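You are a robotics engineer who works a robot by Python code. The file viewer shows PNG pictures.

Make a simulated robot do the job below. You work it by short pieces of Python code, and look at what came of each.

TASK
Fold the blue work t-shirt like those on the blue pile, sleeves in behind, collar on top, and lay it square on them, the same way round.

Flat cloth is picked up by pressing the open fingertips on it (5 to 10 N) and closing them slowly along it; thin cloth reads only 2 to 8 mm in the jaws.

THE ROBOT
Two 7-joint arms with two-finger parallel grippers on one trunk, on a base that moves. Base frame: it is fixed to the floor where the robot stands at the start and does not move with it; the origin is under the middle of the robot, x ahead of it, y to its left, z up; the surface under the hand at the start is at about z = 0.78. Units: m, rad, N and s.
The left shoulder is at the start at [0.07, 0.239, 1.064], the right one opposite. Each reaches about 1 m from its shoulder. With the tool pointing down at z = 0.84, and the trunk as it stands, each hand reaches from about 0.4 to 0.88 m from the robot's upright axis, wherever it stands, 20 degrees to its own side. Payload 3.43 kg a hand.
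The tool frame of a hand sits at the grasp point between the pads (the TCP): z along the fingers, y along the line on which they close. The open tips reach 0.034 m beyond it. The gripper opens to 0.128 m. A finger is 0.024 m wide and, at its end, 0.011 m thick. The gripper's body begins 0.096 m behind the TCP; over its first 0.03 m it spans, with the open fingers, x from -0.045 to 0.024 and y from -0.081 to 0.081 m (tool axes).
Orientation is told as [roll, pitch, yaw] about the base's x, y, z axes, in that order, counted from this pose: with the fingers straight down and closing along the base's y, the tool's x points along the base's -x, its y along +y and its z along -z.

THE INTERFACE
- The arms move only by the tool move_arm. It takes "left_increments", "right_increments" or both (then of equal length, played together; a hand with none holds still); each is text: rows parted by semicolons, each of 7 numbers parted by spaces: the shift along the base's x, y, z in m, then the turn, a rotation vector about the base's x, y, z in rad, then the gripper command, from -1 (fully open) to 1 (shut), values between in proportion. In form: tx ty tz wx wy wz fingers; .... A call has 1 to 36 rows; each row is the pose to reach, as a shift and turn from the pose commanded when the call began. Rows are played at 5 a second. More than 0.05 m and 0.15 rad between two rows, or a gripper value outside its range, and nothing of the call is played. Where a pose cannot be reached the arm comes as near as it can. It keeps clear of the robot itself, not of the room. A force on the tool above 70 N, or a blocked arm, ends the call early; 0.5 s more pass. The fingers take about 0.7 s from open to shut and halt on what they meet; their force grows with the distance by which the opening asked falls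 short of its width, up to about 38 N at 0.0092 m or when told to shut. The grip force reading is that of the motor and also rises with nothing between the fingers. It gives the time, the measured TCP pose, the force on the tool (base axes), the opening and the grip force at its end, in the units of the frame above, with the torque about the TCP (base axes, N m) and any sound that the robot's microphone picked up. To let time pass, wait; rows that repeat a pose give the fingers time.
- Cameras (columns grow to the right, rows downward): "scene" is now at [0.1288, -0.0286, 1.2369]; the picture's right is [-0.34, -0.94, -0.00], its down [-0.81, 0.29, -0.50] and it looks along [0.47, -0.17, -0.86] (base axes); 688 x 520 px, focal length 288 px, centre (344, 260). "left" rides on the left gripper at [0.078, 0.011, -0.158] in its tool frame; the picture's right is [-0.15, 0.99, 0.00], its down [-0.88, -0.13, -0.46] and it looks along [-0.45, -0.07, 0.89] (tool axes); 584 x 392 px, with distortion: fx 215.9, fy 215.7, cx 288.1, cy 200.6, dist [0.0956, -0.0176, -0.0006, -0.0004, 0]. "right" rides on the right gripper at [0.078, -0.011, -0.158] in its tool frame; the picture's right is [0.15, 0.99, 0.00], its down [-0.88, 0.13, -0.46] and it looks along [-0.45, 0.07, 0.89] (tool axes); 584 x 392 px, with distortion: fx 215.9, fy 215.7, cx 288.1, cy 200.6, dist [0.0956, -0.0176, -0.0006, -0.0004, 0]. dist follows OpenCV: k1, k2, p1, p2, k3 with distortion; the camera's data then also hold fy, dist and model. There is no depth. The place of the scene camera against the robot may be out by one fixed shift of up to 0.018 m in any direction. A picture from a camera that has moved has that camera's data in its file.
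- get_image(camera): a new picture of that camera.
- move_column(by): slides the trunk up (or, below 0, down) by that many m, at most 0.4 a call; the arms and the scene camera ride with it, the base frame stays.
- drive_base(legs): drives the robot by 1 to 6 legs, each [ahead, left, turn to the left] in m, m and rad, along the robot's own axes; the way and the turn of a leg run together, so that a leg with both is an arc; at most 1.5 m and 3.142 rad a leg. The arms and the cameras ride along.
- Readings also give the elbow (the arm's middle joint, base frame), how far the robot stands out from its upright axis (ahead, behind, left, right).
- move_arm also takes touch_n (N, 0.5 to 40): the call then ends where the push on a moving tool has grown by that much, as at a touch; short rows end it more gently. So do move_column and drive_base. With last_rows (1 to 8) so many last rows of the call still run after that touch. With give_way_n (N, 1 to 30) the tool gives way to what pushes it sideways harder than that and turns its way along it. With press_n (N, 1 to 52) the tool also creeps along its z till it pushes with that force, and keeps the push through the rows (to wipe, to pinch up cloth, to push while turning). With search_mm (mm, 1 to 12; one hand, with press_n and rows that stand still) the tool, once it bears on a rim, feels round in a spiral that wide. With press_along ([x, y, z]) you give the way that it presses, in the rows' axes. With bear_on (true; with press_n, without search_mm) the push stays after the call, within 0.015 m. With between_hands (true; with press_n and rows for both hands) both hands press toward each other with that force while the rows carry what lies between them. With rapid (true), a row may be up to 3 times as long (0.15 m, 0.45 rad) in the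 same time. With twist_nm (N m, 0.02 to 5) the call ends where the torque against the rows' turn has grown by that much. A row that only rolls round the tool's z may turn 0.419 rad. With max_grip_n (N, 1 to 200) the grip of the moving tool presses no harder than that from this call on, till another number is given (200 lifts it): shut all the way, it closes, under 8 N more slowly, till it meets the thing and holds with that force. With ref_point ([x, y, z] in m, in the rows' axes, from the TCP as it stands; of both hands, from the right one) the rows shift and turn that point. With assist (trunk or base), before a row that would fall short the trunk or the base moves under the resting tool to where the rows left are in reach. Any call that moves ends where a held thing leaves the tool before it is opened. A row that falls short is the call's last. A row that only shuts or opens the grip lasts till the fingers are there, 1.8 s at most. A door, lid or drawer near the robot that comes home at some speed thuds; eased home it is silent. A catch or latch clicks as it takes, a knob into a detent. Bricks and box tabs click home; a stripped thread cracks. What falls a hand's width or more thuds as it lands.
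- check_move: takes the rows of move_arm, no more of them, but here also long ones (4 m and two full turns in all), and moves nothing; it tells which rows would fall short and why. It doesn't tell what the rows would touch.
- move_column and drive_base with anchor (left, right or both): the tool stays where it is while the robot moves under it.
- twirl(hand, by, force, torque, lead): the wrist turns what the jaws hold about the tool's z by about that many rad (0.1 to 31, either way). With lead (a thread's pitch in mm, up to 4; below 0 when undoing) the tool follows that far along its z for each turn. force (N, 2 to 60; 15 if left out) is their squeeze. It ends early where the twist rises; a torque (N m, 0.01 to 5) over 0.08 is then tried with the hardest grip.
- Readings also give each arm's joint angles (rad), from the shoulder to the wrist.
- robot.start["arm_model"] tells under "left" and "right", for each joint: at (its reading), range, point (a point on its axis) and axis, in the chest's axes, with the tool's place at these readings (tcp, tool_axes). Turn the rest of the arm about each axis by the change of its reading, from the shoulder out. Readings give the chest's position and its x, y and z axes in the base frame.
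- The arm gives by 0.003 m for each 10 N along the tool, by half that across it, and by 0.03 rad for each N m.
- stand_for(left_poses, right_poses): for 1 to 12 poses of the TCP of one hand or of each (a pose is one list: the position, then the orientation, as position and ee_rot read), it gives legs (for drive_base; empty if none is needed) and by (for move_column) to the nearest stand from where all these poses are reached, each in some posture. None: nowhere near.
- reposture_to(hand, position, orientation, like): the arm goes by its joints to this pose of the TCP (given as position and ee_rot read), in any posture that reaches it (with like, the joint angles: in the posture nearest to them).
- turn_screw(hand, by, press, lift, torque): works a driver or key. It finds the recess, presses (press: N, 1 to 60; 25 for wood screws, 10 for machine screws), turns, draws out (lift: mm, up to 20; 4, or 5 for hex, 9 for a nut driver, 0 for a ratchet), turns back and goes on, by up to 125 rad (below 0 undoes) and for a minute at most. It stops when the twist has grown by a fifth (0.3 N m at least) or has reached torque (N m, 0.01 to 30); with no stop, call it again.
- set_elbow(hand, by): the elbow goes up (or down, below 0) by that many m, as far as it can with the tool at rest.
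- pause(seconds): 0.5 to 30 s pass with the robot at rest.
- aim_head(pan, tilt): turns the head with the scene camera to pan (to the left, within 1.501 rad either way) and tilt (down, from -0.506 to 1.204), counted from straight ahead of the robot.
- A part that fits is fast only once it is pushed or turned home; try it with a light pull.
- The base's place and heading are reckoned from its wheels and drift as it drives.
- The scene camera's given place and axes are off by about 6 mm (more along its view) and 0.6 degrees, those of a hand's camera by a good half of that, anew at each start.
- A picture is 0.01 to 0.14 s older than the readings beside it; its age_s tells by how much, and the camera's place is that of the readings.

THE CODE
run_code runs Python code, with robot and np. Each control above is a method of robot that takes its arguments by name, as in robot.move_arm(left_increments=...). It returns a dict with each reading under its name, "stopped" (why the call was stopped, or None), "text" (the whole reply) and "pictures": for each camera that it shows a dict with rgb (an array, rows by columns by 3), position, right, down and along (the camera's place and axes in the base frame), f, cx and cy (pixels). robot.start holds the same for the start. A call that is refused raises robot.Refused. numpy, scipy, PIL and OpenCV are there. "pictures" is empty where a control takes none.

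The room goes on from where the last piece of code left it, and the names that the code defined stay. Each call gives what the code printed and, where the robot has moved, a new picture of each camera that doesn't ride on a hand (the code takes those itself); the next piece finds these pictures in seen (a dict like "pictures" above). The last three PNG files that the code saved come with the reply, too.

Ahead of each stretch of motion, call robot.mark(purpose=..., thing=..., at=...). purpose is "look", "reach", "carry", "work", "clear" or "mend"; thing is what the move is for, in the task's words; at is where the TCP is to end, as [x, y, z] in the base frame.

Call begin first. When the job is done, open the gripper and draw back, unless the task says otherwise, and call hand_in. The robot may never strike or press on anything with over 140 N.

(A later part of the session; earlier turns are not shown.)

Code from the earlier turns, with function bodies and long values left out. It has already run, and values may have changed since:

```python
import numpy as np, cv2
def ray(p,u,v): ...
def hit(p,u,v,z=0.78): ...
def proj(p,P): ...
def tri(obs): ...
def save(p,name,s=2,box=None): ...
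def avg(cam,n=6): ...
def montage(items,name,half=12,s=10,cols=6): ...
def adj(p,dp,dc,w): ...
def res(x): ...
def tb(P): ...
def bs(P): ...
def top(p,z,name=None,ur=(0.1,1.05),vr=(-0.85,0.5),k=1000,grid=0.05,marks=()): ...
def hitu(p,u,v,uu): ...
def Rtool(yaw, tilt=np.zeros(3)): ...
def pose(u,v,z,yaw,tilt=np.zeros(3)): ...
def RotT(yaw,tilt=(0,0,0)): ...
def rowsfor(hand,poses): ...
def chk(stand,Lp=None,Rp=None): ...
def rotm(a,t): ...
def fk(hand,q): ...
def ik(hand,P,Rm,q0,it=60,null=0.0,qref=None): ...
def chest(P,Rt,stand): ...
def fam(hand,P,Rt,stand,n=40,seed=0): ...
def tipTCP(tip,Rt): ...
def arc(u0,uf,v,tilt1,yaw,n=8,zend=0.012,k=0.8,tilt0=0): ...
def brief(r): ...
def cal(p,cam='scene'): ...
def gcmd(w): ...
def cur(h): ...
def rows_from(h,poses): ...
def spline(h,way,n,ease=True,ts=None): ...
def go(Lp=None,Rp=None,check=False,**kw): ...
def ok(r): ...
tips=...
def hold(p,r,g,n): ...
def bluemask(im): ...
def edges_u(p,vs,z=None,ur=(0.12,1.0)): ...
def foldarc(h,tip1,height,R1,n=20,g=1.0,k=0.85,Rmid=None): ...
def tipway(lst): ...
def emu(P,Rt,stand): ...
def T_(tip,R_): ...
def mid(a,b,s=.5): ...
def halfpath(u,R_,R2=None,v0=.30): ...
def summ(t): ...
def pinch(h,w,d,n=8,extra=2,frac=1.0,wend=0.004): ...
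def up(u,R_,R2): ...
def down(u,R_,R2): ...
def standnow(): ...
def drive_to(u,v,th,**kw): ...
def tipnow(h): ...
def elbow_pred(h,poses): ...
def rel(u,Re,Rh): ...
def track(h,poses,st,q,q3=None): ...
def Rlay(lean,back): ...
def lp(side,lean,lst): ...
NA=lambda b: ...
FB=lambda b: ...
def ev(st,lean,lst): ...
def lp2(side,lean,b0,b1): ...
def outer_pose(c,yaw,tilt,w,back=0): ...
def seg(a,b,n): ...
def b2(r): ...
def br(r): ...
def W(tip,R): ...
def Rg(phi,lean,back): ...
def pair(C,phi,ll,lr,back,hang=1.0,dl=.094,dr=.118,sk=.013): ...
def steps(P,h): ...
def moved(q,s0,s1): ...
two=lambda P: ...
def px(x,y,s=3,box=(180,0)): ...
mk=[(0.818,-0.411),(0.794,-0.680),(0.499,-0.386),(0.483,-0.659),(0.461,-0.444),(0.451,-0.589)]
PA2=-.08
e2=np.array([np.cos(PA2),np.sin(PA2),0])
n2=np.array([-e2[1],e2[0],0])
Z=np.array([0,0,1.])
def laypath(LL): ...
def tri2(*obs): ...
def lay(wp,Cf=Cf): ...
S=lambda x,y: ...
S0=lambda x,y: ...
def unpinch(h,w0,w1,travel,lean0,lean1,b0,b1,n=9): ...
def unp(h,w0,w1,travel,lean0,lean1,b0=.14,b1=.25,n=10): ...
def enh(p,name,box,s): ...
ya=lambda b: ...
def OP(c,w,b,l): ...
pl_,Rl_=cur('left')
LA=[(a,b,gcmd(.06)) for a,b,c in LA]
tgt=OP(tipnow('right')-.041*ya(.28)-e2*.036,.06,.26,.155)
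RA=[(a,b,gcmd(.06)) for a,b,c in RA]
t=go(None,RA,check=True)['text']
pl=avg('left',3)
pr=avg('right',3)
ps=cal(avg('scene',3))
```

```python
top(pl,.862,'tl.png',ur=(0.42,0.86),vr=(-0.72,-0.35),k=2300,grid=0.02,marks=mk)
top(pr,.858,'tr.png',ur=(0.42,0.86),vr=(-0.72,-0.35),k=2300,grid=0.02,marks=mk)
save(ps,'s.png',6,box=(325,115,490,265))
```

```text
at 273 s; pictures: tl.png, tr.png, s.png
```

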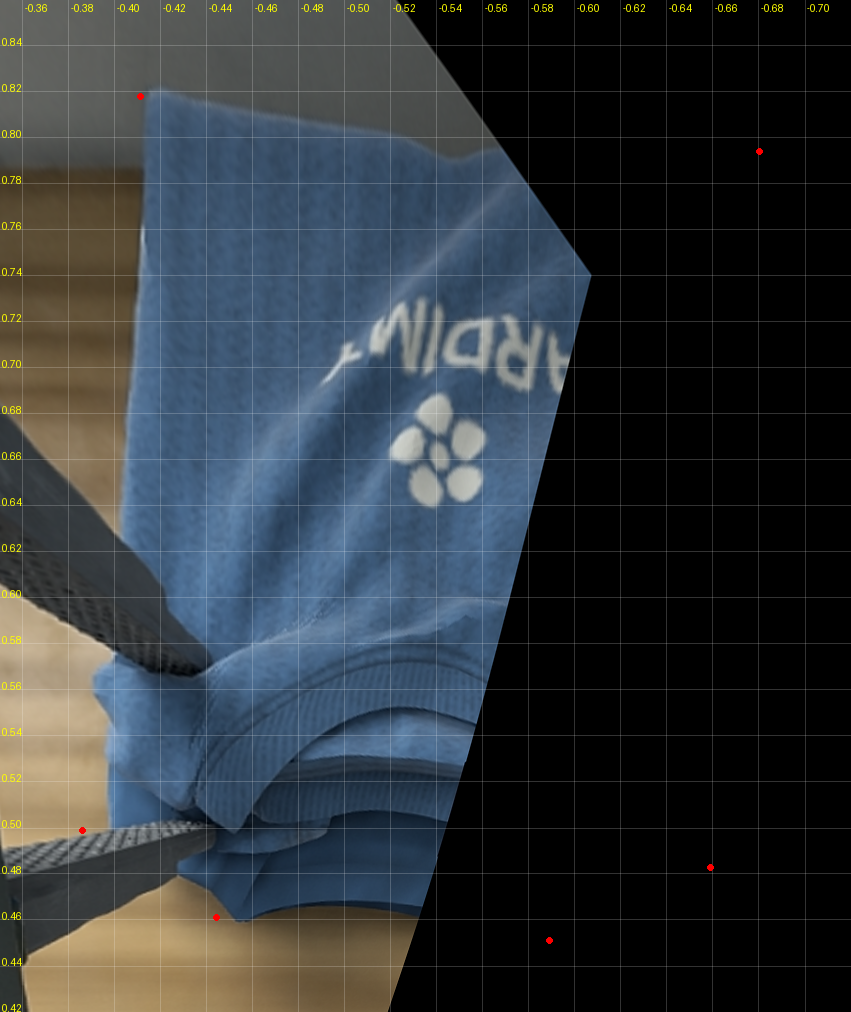

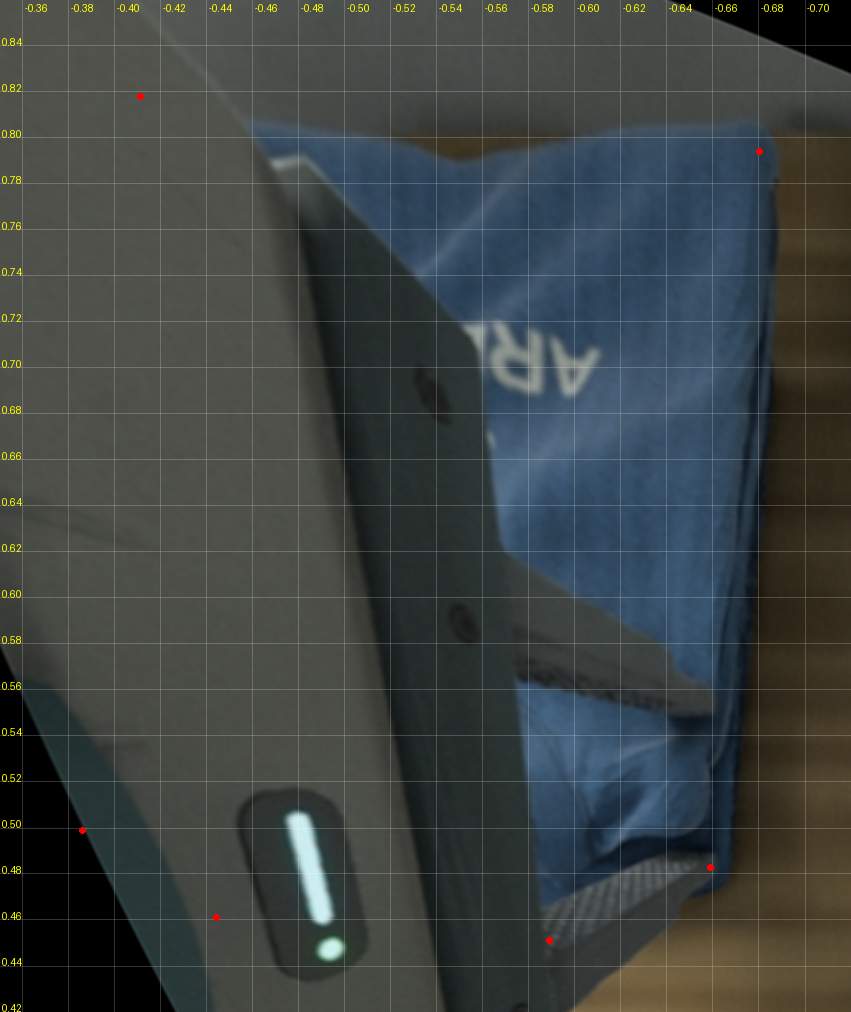

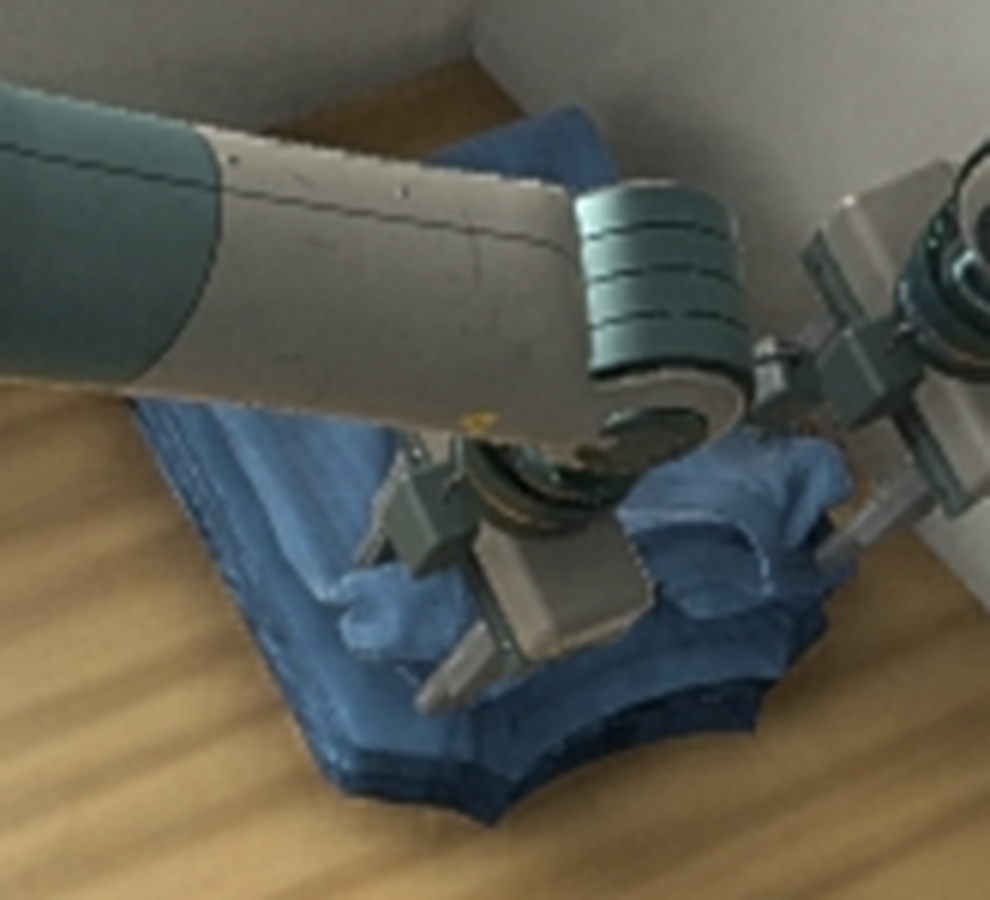

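```python
def IP(c,w,b,l):
    q=T_(np.array(c)-(w/2)*ya(b),Rg(PA2,l,b)); return (q[0],q[1],gcmd(w))
il=tipnow('left')+.03*ya(.28); ir=tipnow('right')+.03*ya(.26); print(il,ir)
def zz(p,z): p=p.copy(); p[2]=z; return p
Lw=[IP(zz(il,.863),.06,.14,.03),IP(zz(il-e2*.02,.862),.07,.06,.03),IP(zz(il-e2*.065,.859),.076,.04,.03),IP(zz(il-e2*.112,.858),.076,.02,.04),IP(zz(il-e2*.125,.885),.076,0,.06)]
Rw=[IP(zz(ir,.862),.06,.12,.155),IP(zz(ir-e2*.018,.861),.07,.04,.155),IP(zz(ir-e2*.055,.858),.074,0,.155),IP(zz(ir-e2*.098,.857),.074,-.06,.16),IP(zz(ir-e2*.108,.885),.074,-.1,.17)]
LA=[IP(zz(il,.862),.06,.21,.03),Lw[0]]+seg(Lw[0],Lw[1],2)+seg(Lw[1],Lw[2],4)+seg(Lw[2],Lw[3],4)+seg(Lw[3],Lw[4],2)
RA=[IP(zz(ir,.8615),.06,.19,.155),Rw[0]]+seg(Rw[0],Rw[1],2)+seg(Rw[1],Rw[2],4)+seg(Rw[2],Rw[3],4)+seg(Rw[3],Rw[4],2)
print(steps(LA,'left'),steps(RA,'right'))
print(np.array(elbow_pred('right',RA)[0])[:,1].round(3))
print(go(LA,RA,check=True)['text'])
```

```text
[ 0.568 -0.43   0.86 ] [ 0.55  -0.646  0.861]
[0.015 0.071] [0.015 0.081]
[-0.633 -0.628 -0.628 -0.629 -0.632 -0.634 -0.637 -0.639 -0.641 -0.643 -0.645 -0.647 -0.65  -0.652]
check: every row is in reach
every row is in reach
at 278 s; pictures: scene
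```

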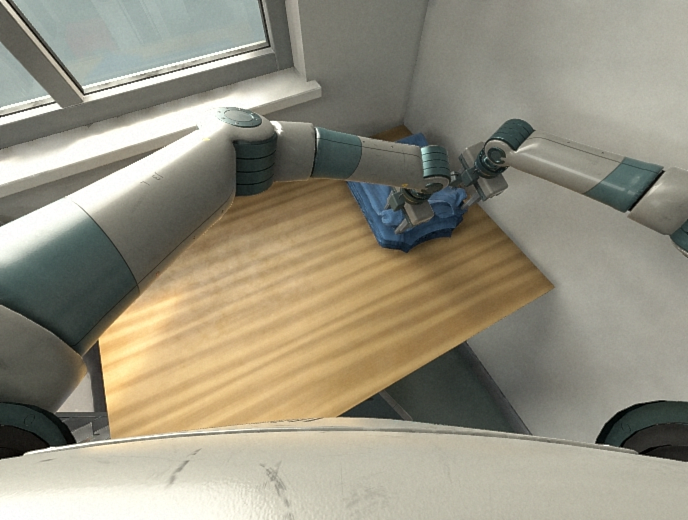

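```python
Lw=[IP(zz(il,.863),.06,.14,.03),IP(zz(il-e2*.02,.862),.07,.06,.04),IP(zz(il-e2*.065,.859),.076,.02,.07),IP(zz(il-e2*.112,.858),.076,-.02,.1),IP(zz(il-e2*.122,.885),.076,-.08,.14)]
Rw=[IP(zz(ir,.862),.06,.12,.155),IP(zz(ir-e2*.018,.861),.07,.03,.16),IP(zz(ir-e2*.055,.859),.074,-.04,.19),IP(zz(ir-e2*.098,.858),.074,-.12,.22),IP(zz(ir-e2*.106,.885),.074,-.18,.26)]
LA=[IP(zz(il,.862),.06,.21,.03),Lw[0]]+seg(Lw[0],Lw[1],2)+seg(Lw[1],Lw[2],4)+seg(Lw[2],Lw[3],4)+seg(Lw[3],Lw[4],2)
RA=[IP(zz(ir,.8615),.06,.19,.155),Rw[0]]+seg(Rw[0],Rw[1],2)+seg(Rw[1],Rw[2],4)+seg(Rw[2],Rw[3],4)+seg(Rw[3],Rw[4],2)
print(np.array(elbow_pred('right',RA)[0])[:,1].round(3))
assert 'every row is in reach' in go(LA,RA,check=True)['text']
robot.mark(purpose='work',thing='blue work t-shirt (smooth the shoulders)',at=[float(x) for x in bs(RA[-1][0])])
r=go(LA[:8],RA[:8])
pl=avg('left',3); pr=avg('right',3); ps=cal(avg('scene',3))
save(pl,'l.png',2); enh(pr,'r.png',(100,90,400,260),4); save(ps,'s.png',6,box=(325,115,490,265))
```

```text
[-0.633 -0.628 -0.628 -0.628 -0.629 -0.631 -0.633 -0.634 -0.636 -0.637 -0.638 -0.64  -0.641 -0.641]
check: every row is in reach
t 282.2 stopped: None
  left tb [ 0.464 -0.418  0.89 ] F [ 2.4 -0.1  0.9] w 0.0764 gf 0.7 q [ 1.2  -0.09 -1.73  1.31 -1.96  1.3   0.3 ] el [ 0.55 -0.08  1.21]
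  right tb [ 0.459 -0.633  0.891] F [ 0.9 -0.3 -0.4] w 0.0733 gf 0.1 q [ 1.07  0.77 -1.41  1.5   1.06 -1.45 -1.2 ] el [ 0.15 -0.64  1.21]
   {"left joints allow a turn about the tool's z of": [3.316, -3.142], "right joints allow a turn about the tool's z of": [5.236, -1.92], 'robot x, y, heading': [0.0533, -0.0374, -0.81], 'chest position': [0.052, -0.0421, 1.3652]}
at 284 s; pictures: scene, l.png, r.png, s.png
```

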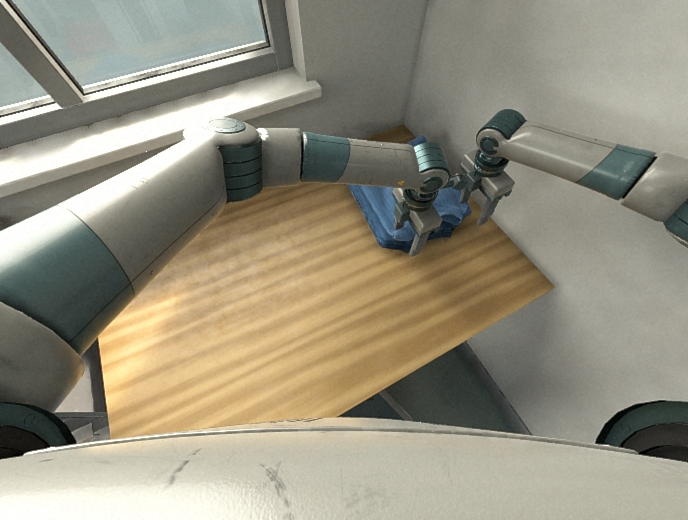

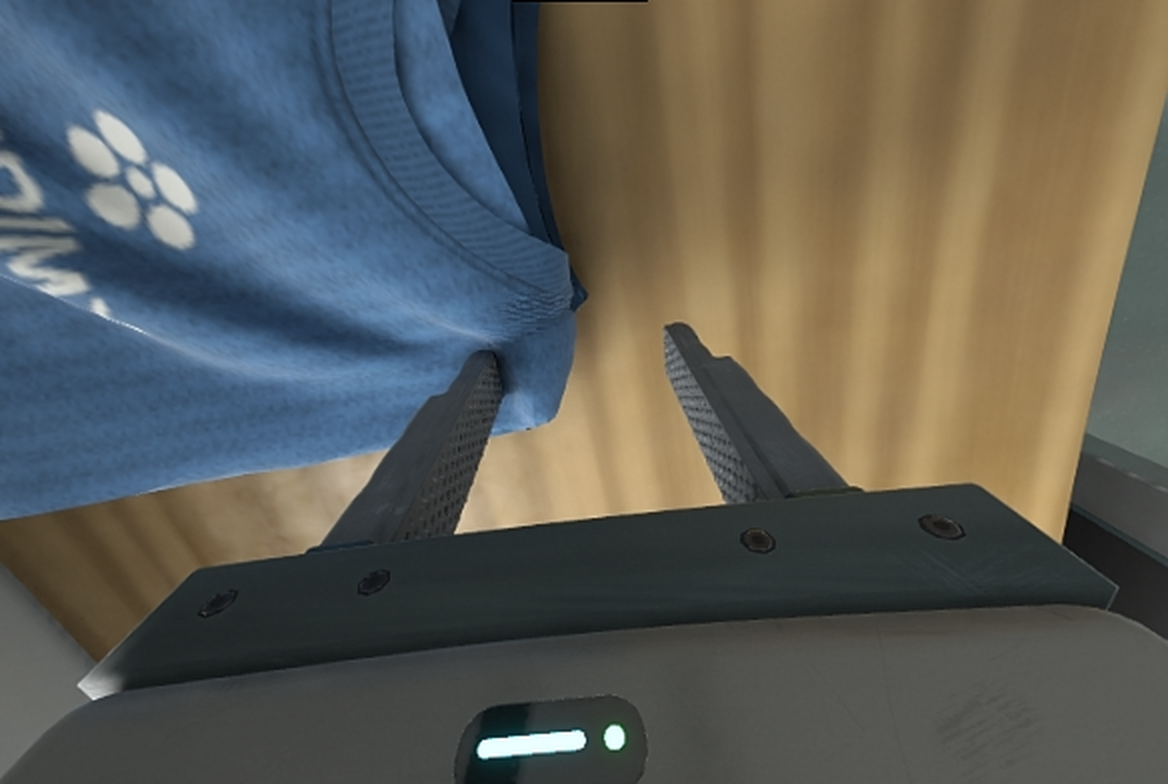

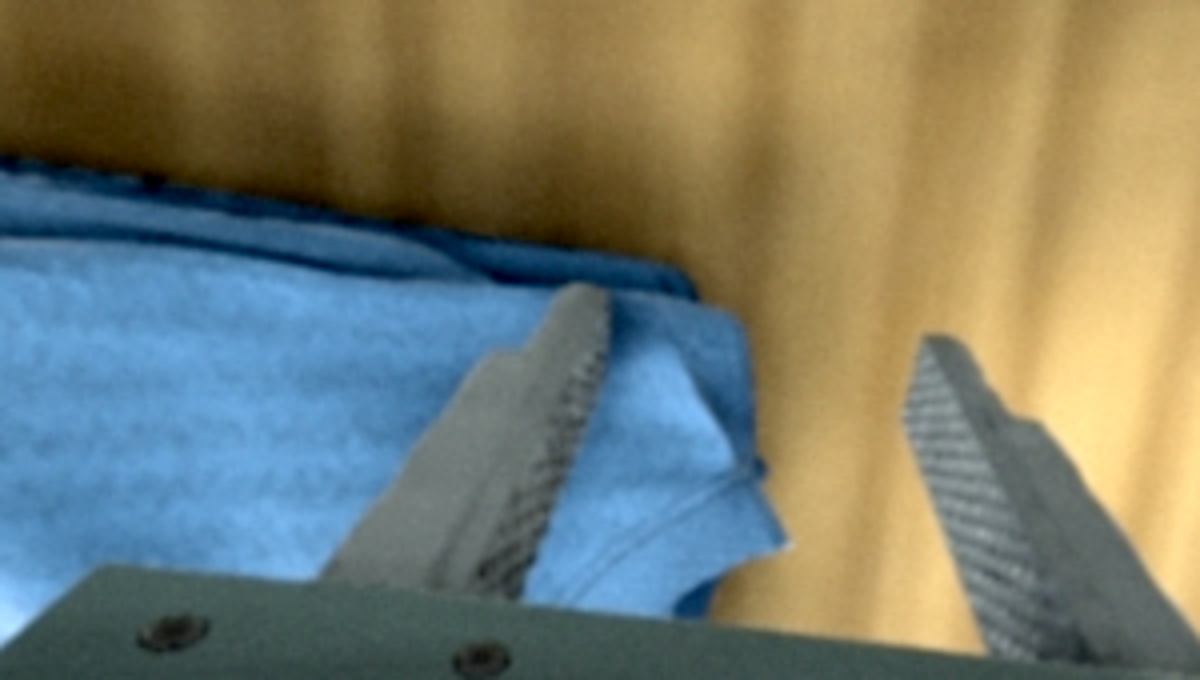

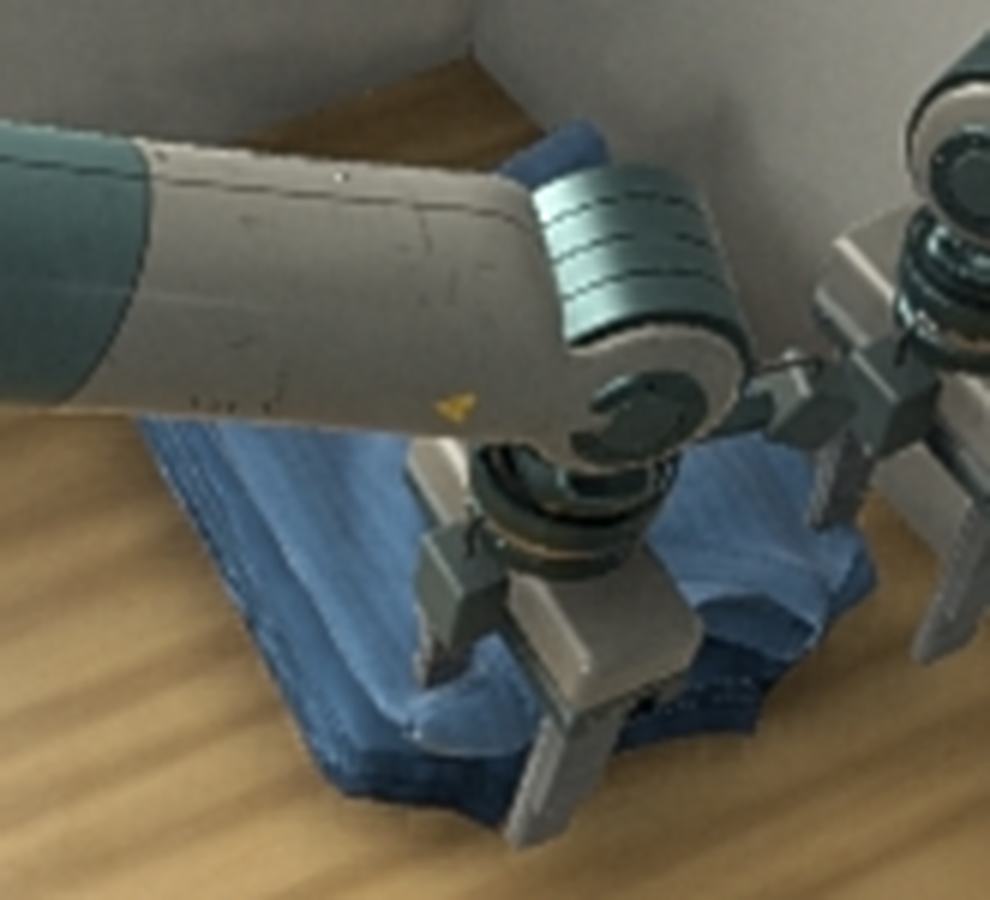

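```python
pl=avg('left',5); pr=avg('right',5)
top(pl,.862,'tl.png',ur=(0.40,0.84),vr=(-0.72,-0.35),k=2300,grid=0.02,marks=mk+tips('left'))
top(pr,.858,'tr.png',ur=(0.40,0.84),vr=(-0.72,-0.35),k=2300,grid=0.02,marks=mk+tips('right'))
enh(pl,'l.png',(130,0,330,230),5)
print(tipnow('left'),tipnow('right'))
```

```text
[ 0.465 -0.421  0.857] [ 0.457 -0.639  0.858]
at 285 s; pictures: tl.png, tr.png, l.png
```

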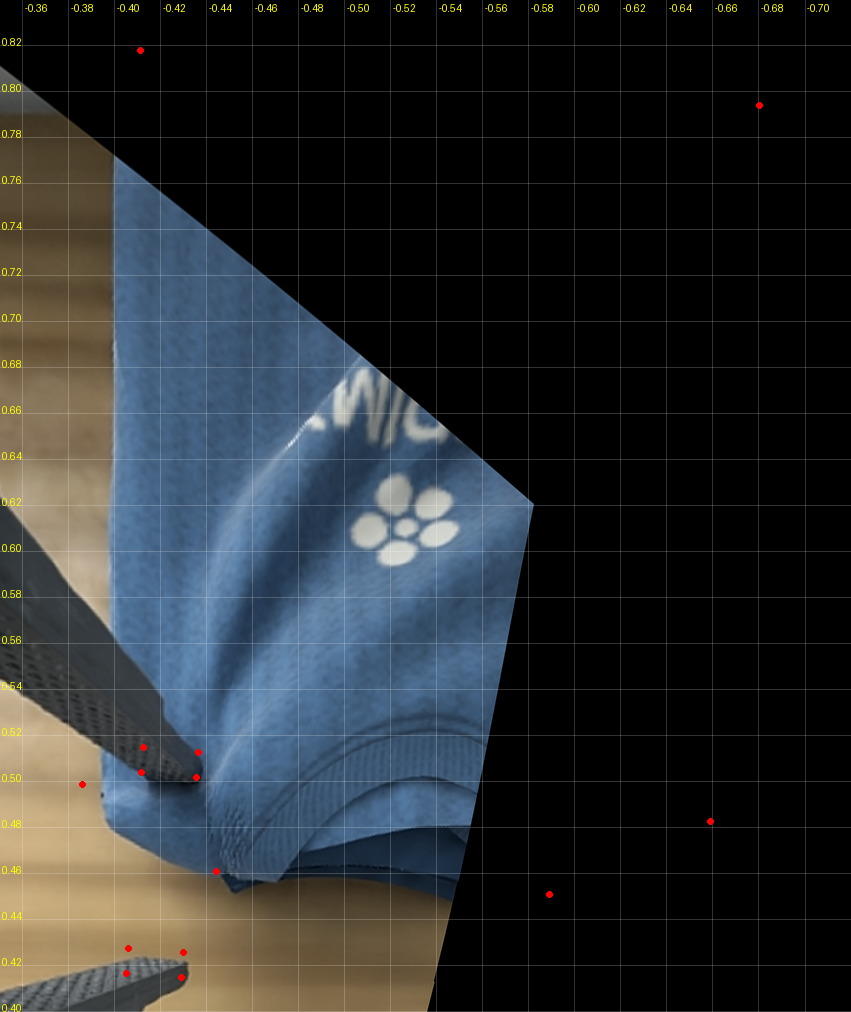

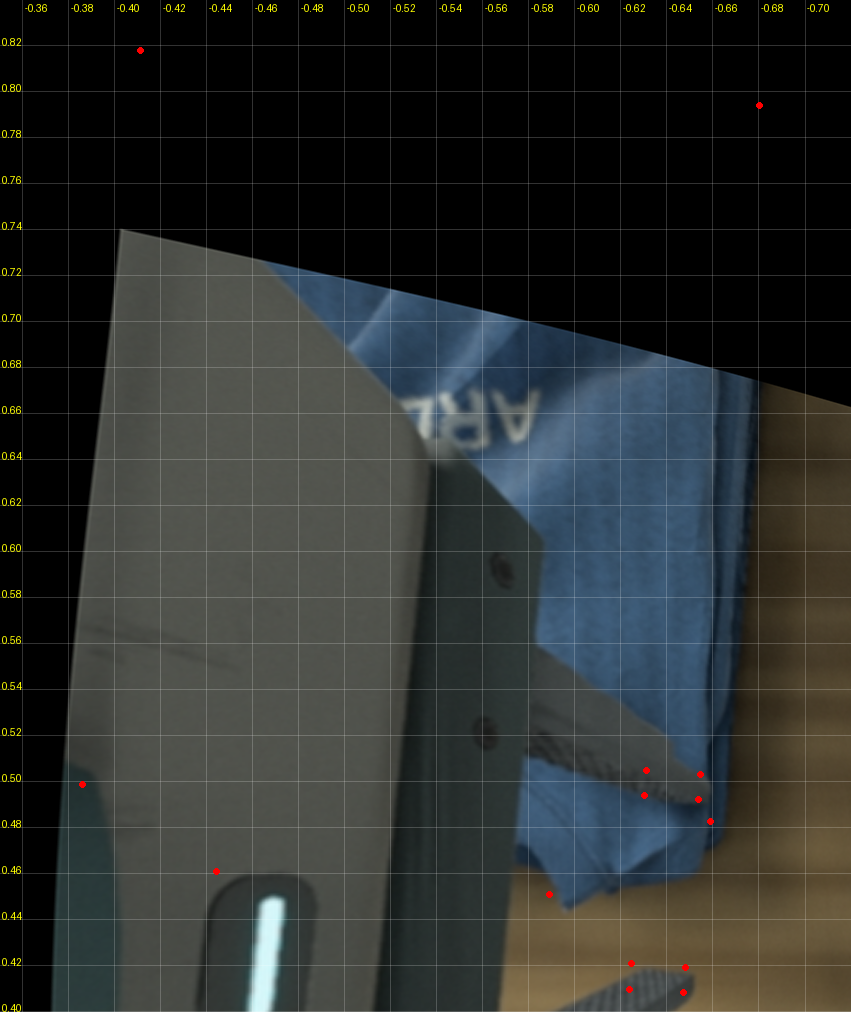

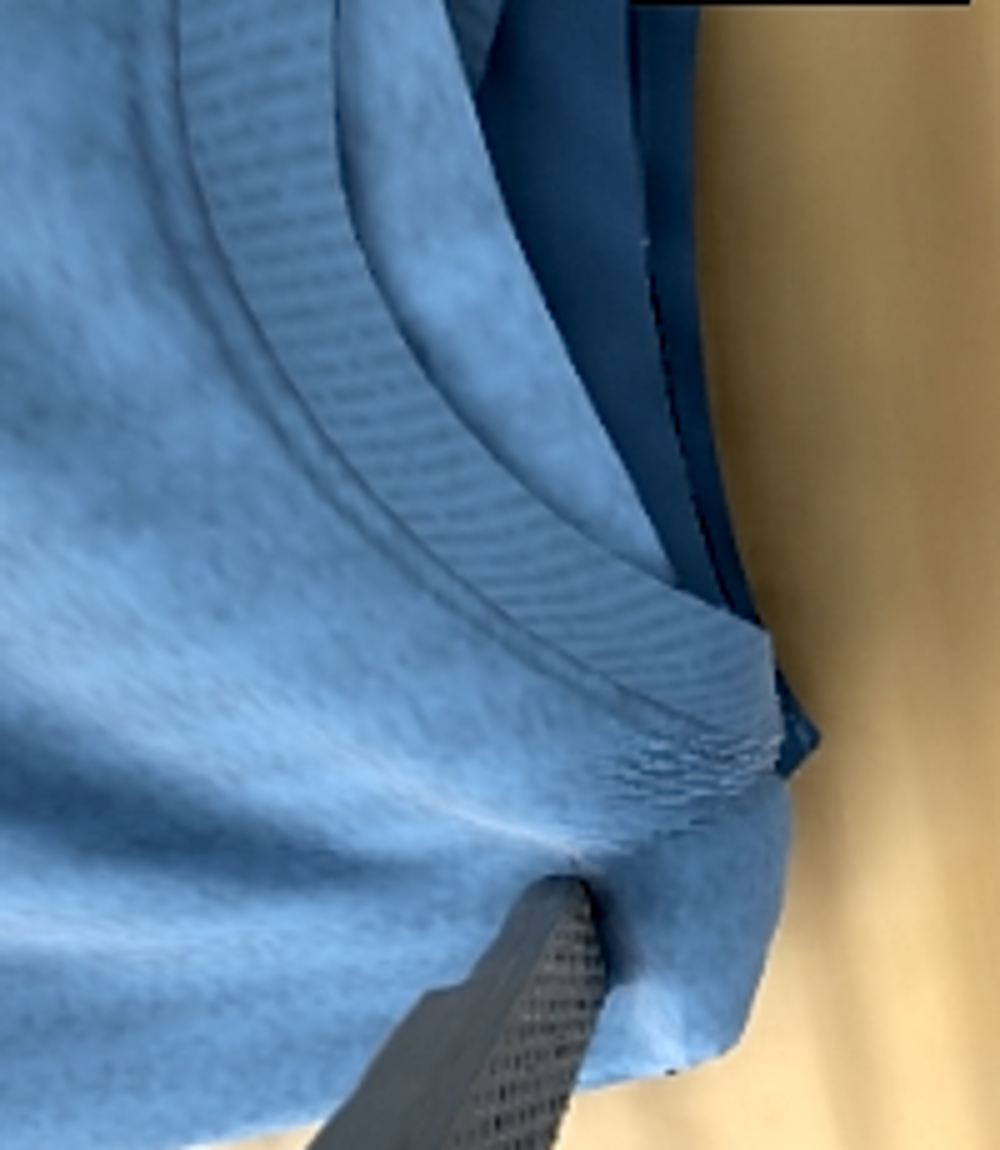

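```python
def TP(tip,w,b,l):
    q=T_(np.array(tip,float),Rg(PA2,l,b)); return (q[0],q[1],gcmd(w))
tl=tipnow('left'); tr=tipnow('right')
Lw=[TP(tl+e2*.006+Z*.025,.076,.02,.07),TP(tl+e2*.05+Z*.08,.06,.04,.1),TP((.62,-.44,.975),.02,.08,.15)]
Rw=[TP(tr+e2*.006+Z*.025,.074,-.04,.19),TP(tr+e2*.05+Z*.08,.06,0,.2),TP((.605,-.645,.975),.02,.08,.22)]
LA=spline('left',Lw,11); RA=spline('right',Rw,11)
print(steps(LA,'left'),steps(RA,'right'),np.array(elbow_pred('right',RA)[0])[:,1].min())
assert 'every row is in reach' in go(LA,RA,check=True)['text']
robot.mark(purpose='mend',thing='blue work t-shirt (top layer pulled too far)',at=[float(x) for x in bs(np.array([.70,-.64,.89]))])
r=go(LA,RA)
pl=avg('left',4); pr=avg('right',4); ps=cal(avg('scene',4))
top(pl,.86,'tl.png',ur=(0.40,0.84),vr=(-0.72,-0.35),k=2300,grid=0.02,marks=mk)
top(pr,.86,'tr.png',ur=(0.40,0.84),vr=(-0.72,-0.35),k=2300,grid=0.02,marks=mk)
enh(ps,'s.png',(330,130,485,260),7)
```

```text
[0.024 0.014] [0.023 0.018] -0.6420891213006557
check: every row is in reach
t 287.8 stopped: None
  left tb [ 0.618 -0.436  1.008] F [0.8 0.4 0.1] w 0.0203 gf 0.0 q [ 1.38 -0.01 -1.59  1.14 -1.82  1.32  0.  ] el [ 0.59 -0.06  1.28]
  right tb [ 0.603 -0.637  1.008] F [ 0.2  0.1 -1. ] w 0.0203 gf 0.0 q [ 1.28  0.56 -1.36  1.22  1.09 -1.52 -1.31] el [ 0.25 -0.61  1.26]
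   {"left joints allow a turn about the tool's z of": [2.967, -3.142], "right joints allow a turn about the tool's z of": [5.236, -1.745], 'robot x, y, heading': [0.0532, -0.0374, -0.812], 'chest position': [0.053, -0.0423, 1.3645]}
at 288 s; pictures: scene, tl.png, tr.png, s.png
```

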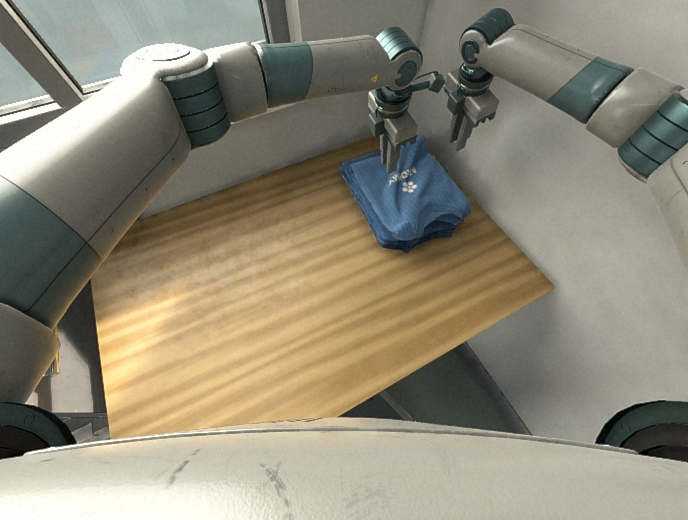

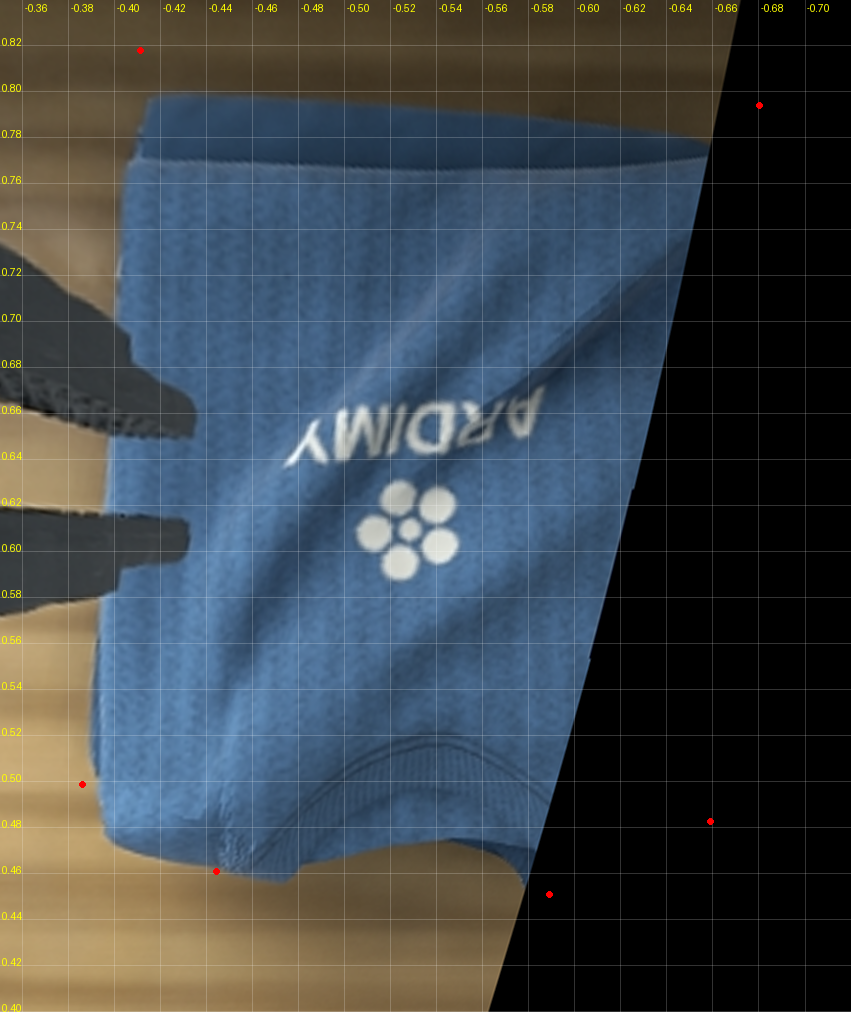

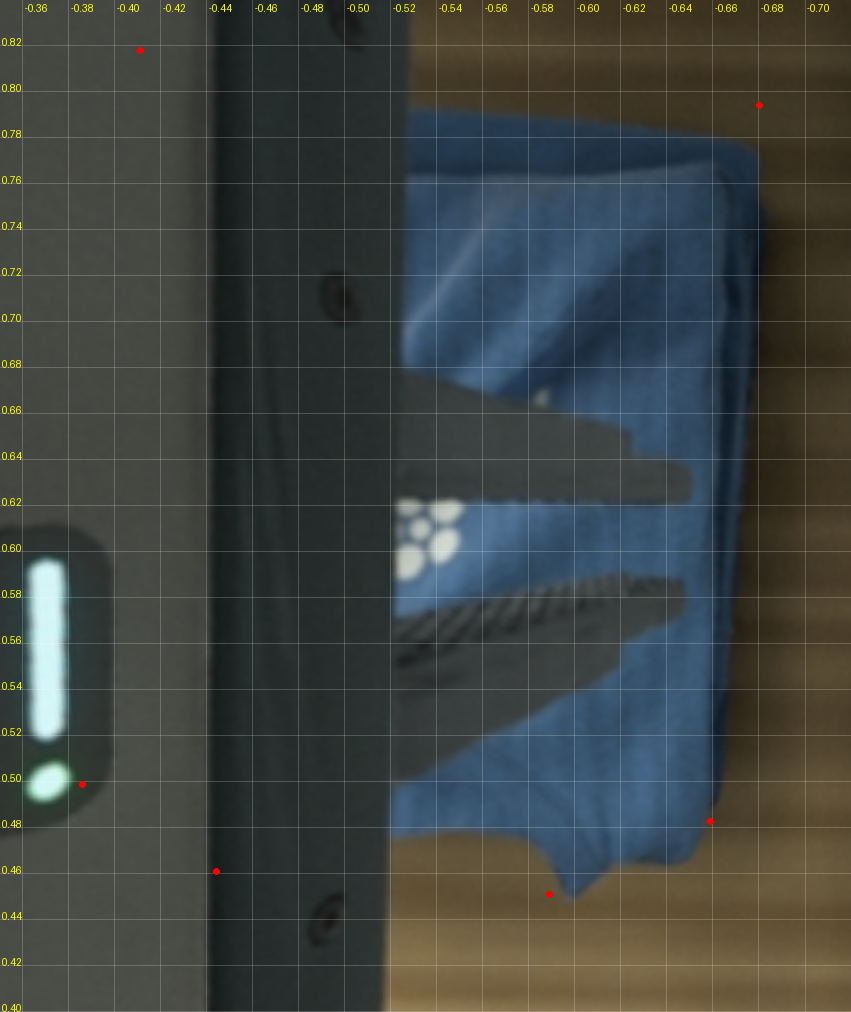

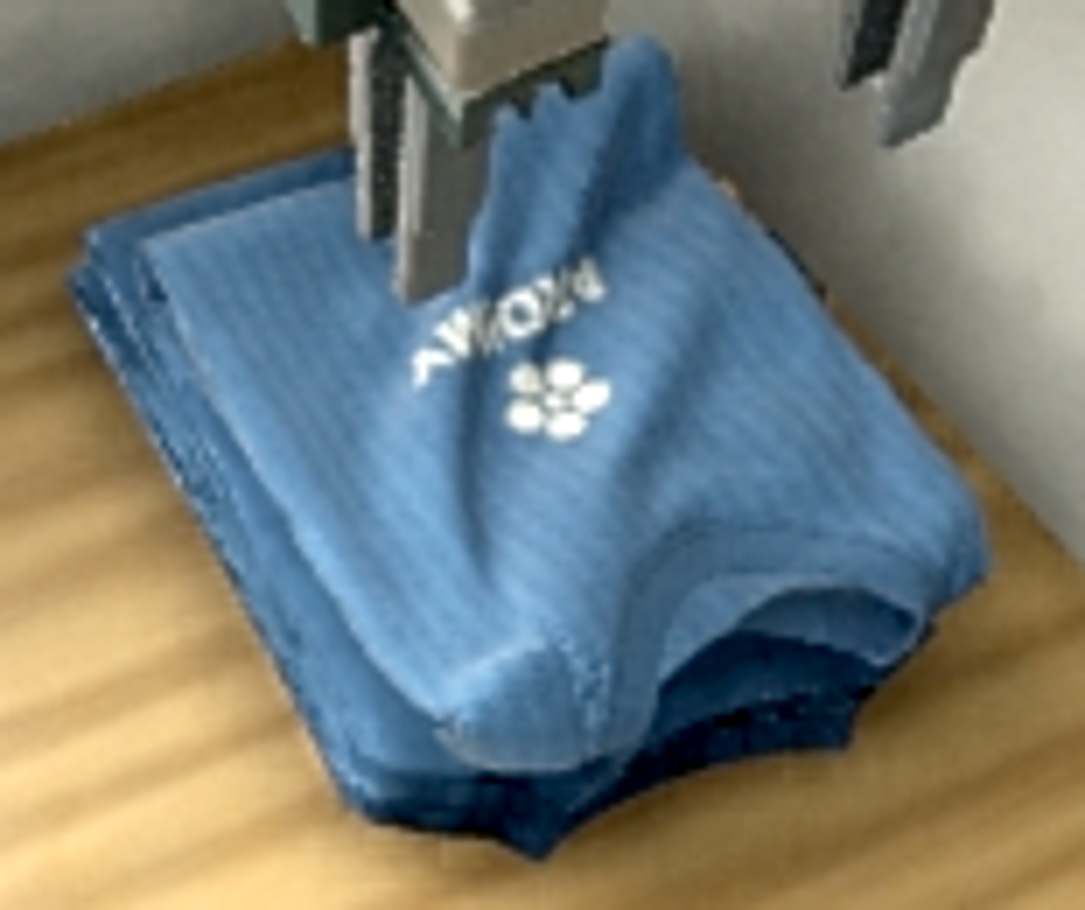

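```python
cL=np.array([.70,-.435,.854]); cR=np.array([.705,-.638,.854]); BL,BR=.42,.25
Lw=[OP(cL-e2*.03+Z*.07,.008,.3,.17),OP(cL+Z*.022,.004,BL,.18)]
Rw=[OP(cR-e2*.04+Z*.07,.008,.18,.22),OP(cR+Z*.022,.004,BR,.22)]
LA=spline('left',Lw,7); RA=spline('right',Rw,7)
L2=seg(LA[-1],OP(cL,.004,BL,.18),4); R2=seg(RA[-1],OP(cR,.004,BR,.22),4)
endL=OP(cL+[.085,-.016,0],.004,.5,.18); endR=OP(cR+[.065,-.016,0],.004,.3,.24)
print(steps(LA,'left'),steps(RA,'right'))
t=go(LA+L2+seg(L2[-1],endL,4),RA+R2+seg(R2[-1],endR,4),check=True)['text']; assert 'every row is in reach' in t
r=go(LA,RA)
r=go(L2,R2,touch_n=3.5)
print(tipnow('left')-.013*ya(BL),tipnow('right')-.013*ya(BR))
pl=avg('left',3); pr=avg('right',3); ps=cal(avg('scene',3))
save(pl,'l.png',2); save(pr,'r.png',2); enh(ps,'s.png',(330,115,485,260),7)
```

```text
[0.022 0.071] [0.026 0.032]
check: right hand would fall short: row 12, 13, 14, 15 (row 12: the arm is stretched; short by 0.003 m and 0.0 rad; the last pose is in reach with the trunk moved by -0.2 m; with assist the robot looks for a place from which the rows are in reach)
Traceback (most recent call last):
  File "code112", line 8, in <module>
    t=go(LA+L2+seg(L2[-1],endL,4),RA+R2+seg(R2[-1],endR,4),check=True)['text']; assert 'every row is in reach' in t
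                                                                                       ^^^^^^^^^^^^^^^^^^^^^^^^^^^^
AssertionError
at 288 s; pictures: scene
```

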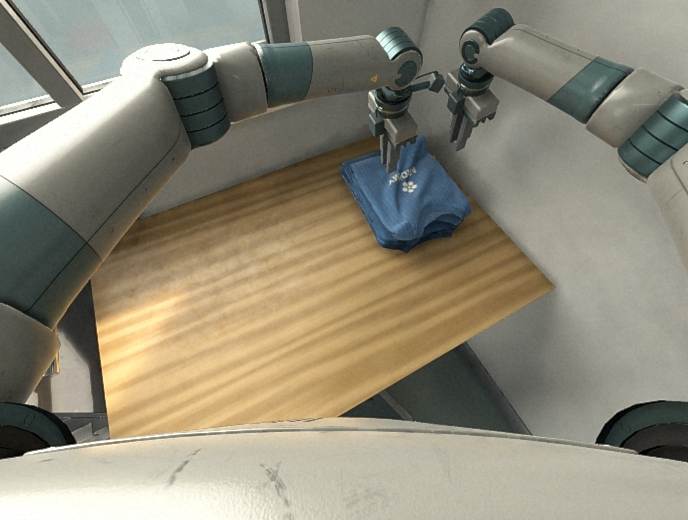

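```python
BL,BR=.52,.56
Lw=[OP(cL-e2*.03+Z*.07,.008,.36,.17),OP(cL+Z*.022,.004,BL,.18)]
Rw=[OP(cR-e2*.04+Z*.07,.008,.38,.22),OP(cR+Z*.022,.004,BR,.24)]
LA=spline('left',Lw,7); RA=spline('right',Rw,7)
L2=seg(LA[-1],OP(cL,.004,BL,.18),4); R2=seg(RA[-1],OP(cR,.004,BR,.24),4)
endL=OP(cL+[.085,-.016,0],.004,.58,.18); endR=OP(cR+[.065,-.016,0],.004,.66,.24)
print(steps(LA,'left'),steps(RA,'right'))
t=go(LA+L2+seg(L2[-1],endL,4),RA+R2+seg(R2[-1],endR,4),check=True)['text']; assert 'every row is in reach' in t
r=go(LA,RA)
r=go(L2,R2,touch_n=3.5)
print(tipnow('left')-.013*ya(BL),tipnow('right')-.013*ya(BR))
pl=avg('left',3); pr=avg('right',3); ps=cal(avg('scene',3))
save(pl,'l.png',2); save(pr,'r.png',2); enh(ps,'s.png',(330,115,485,260),7)
```

```text
[0.022 0.082] [0.025 0.089]
check: every row is in reach
t 289.8 stopped: None
  left tb [ 0.695 -0.428  0.912] F [ 1.2 -0.   0.9] w 0.0047 gf 0.0 q [ 1.28 -0.03 -1.82  1.09 -2.32  1.12  0.28] el [ 0.57 -0.06  1.23]
  right tb [ 0.698 -0.631  0.911] F [ 0.4 -0.8 -1.7] w 0.0031 gf 0.1 q [ 1.08  0.49 -1.32  1.1   0.78 -0.89 -1.27] el [ 0.24 -0.58  1.18]
   {"left joints allow a turn about the tool's z of": [3.491, -3.142], "right joints allow a turn about the tool's z of": [5.411, -2.269], 'robot x, y, heading': [0.0532, -0.0374, -0.81], 'chest position': [0.0528, -0.0419, 1.3645]}
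t 291.4 stopped: None
  left tb [ 0.694 -0.43   0.889] F [1.3 0.9 1.2] w 0.0047 gf 0.0 q [ 1.24 -0.05 -1.83  1.03 -2.34  1.09  0.28] el [ 0.56 -0.07  1.22]
  right tb [ 0.699 -0.63   0.889] F [ 0.6 -1.2 -0.9] w 0.0031 gf 0.0 q [ 1.06  0.47 -1.34  1.04  0.78 -0.83 -1.27] el [ 0.25 -0.57  1.18]
   {"left joints allow a turn about the tool's z of": [3.491, -3.142], "right joints allow a turn about the tool's z of": [5.411, -2.269], 'robot x, y, heading': [0.0532, -0.0374, -0.812], 'chest position': [0.0529, -0.0419, 1.3657]}
[ 0.699 -0.436  0.854] [ 0.705 -0.638  0.854]
at 291 s; pictures: scene, l.png, r.png, s.png
```

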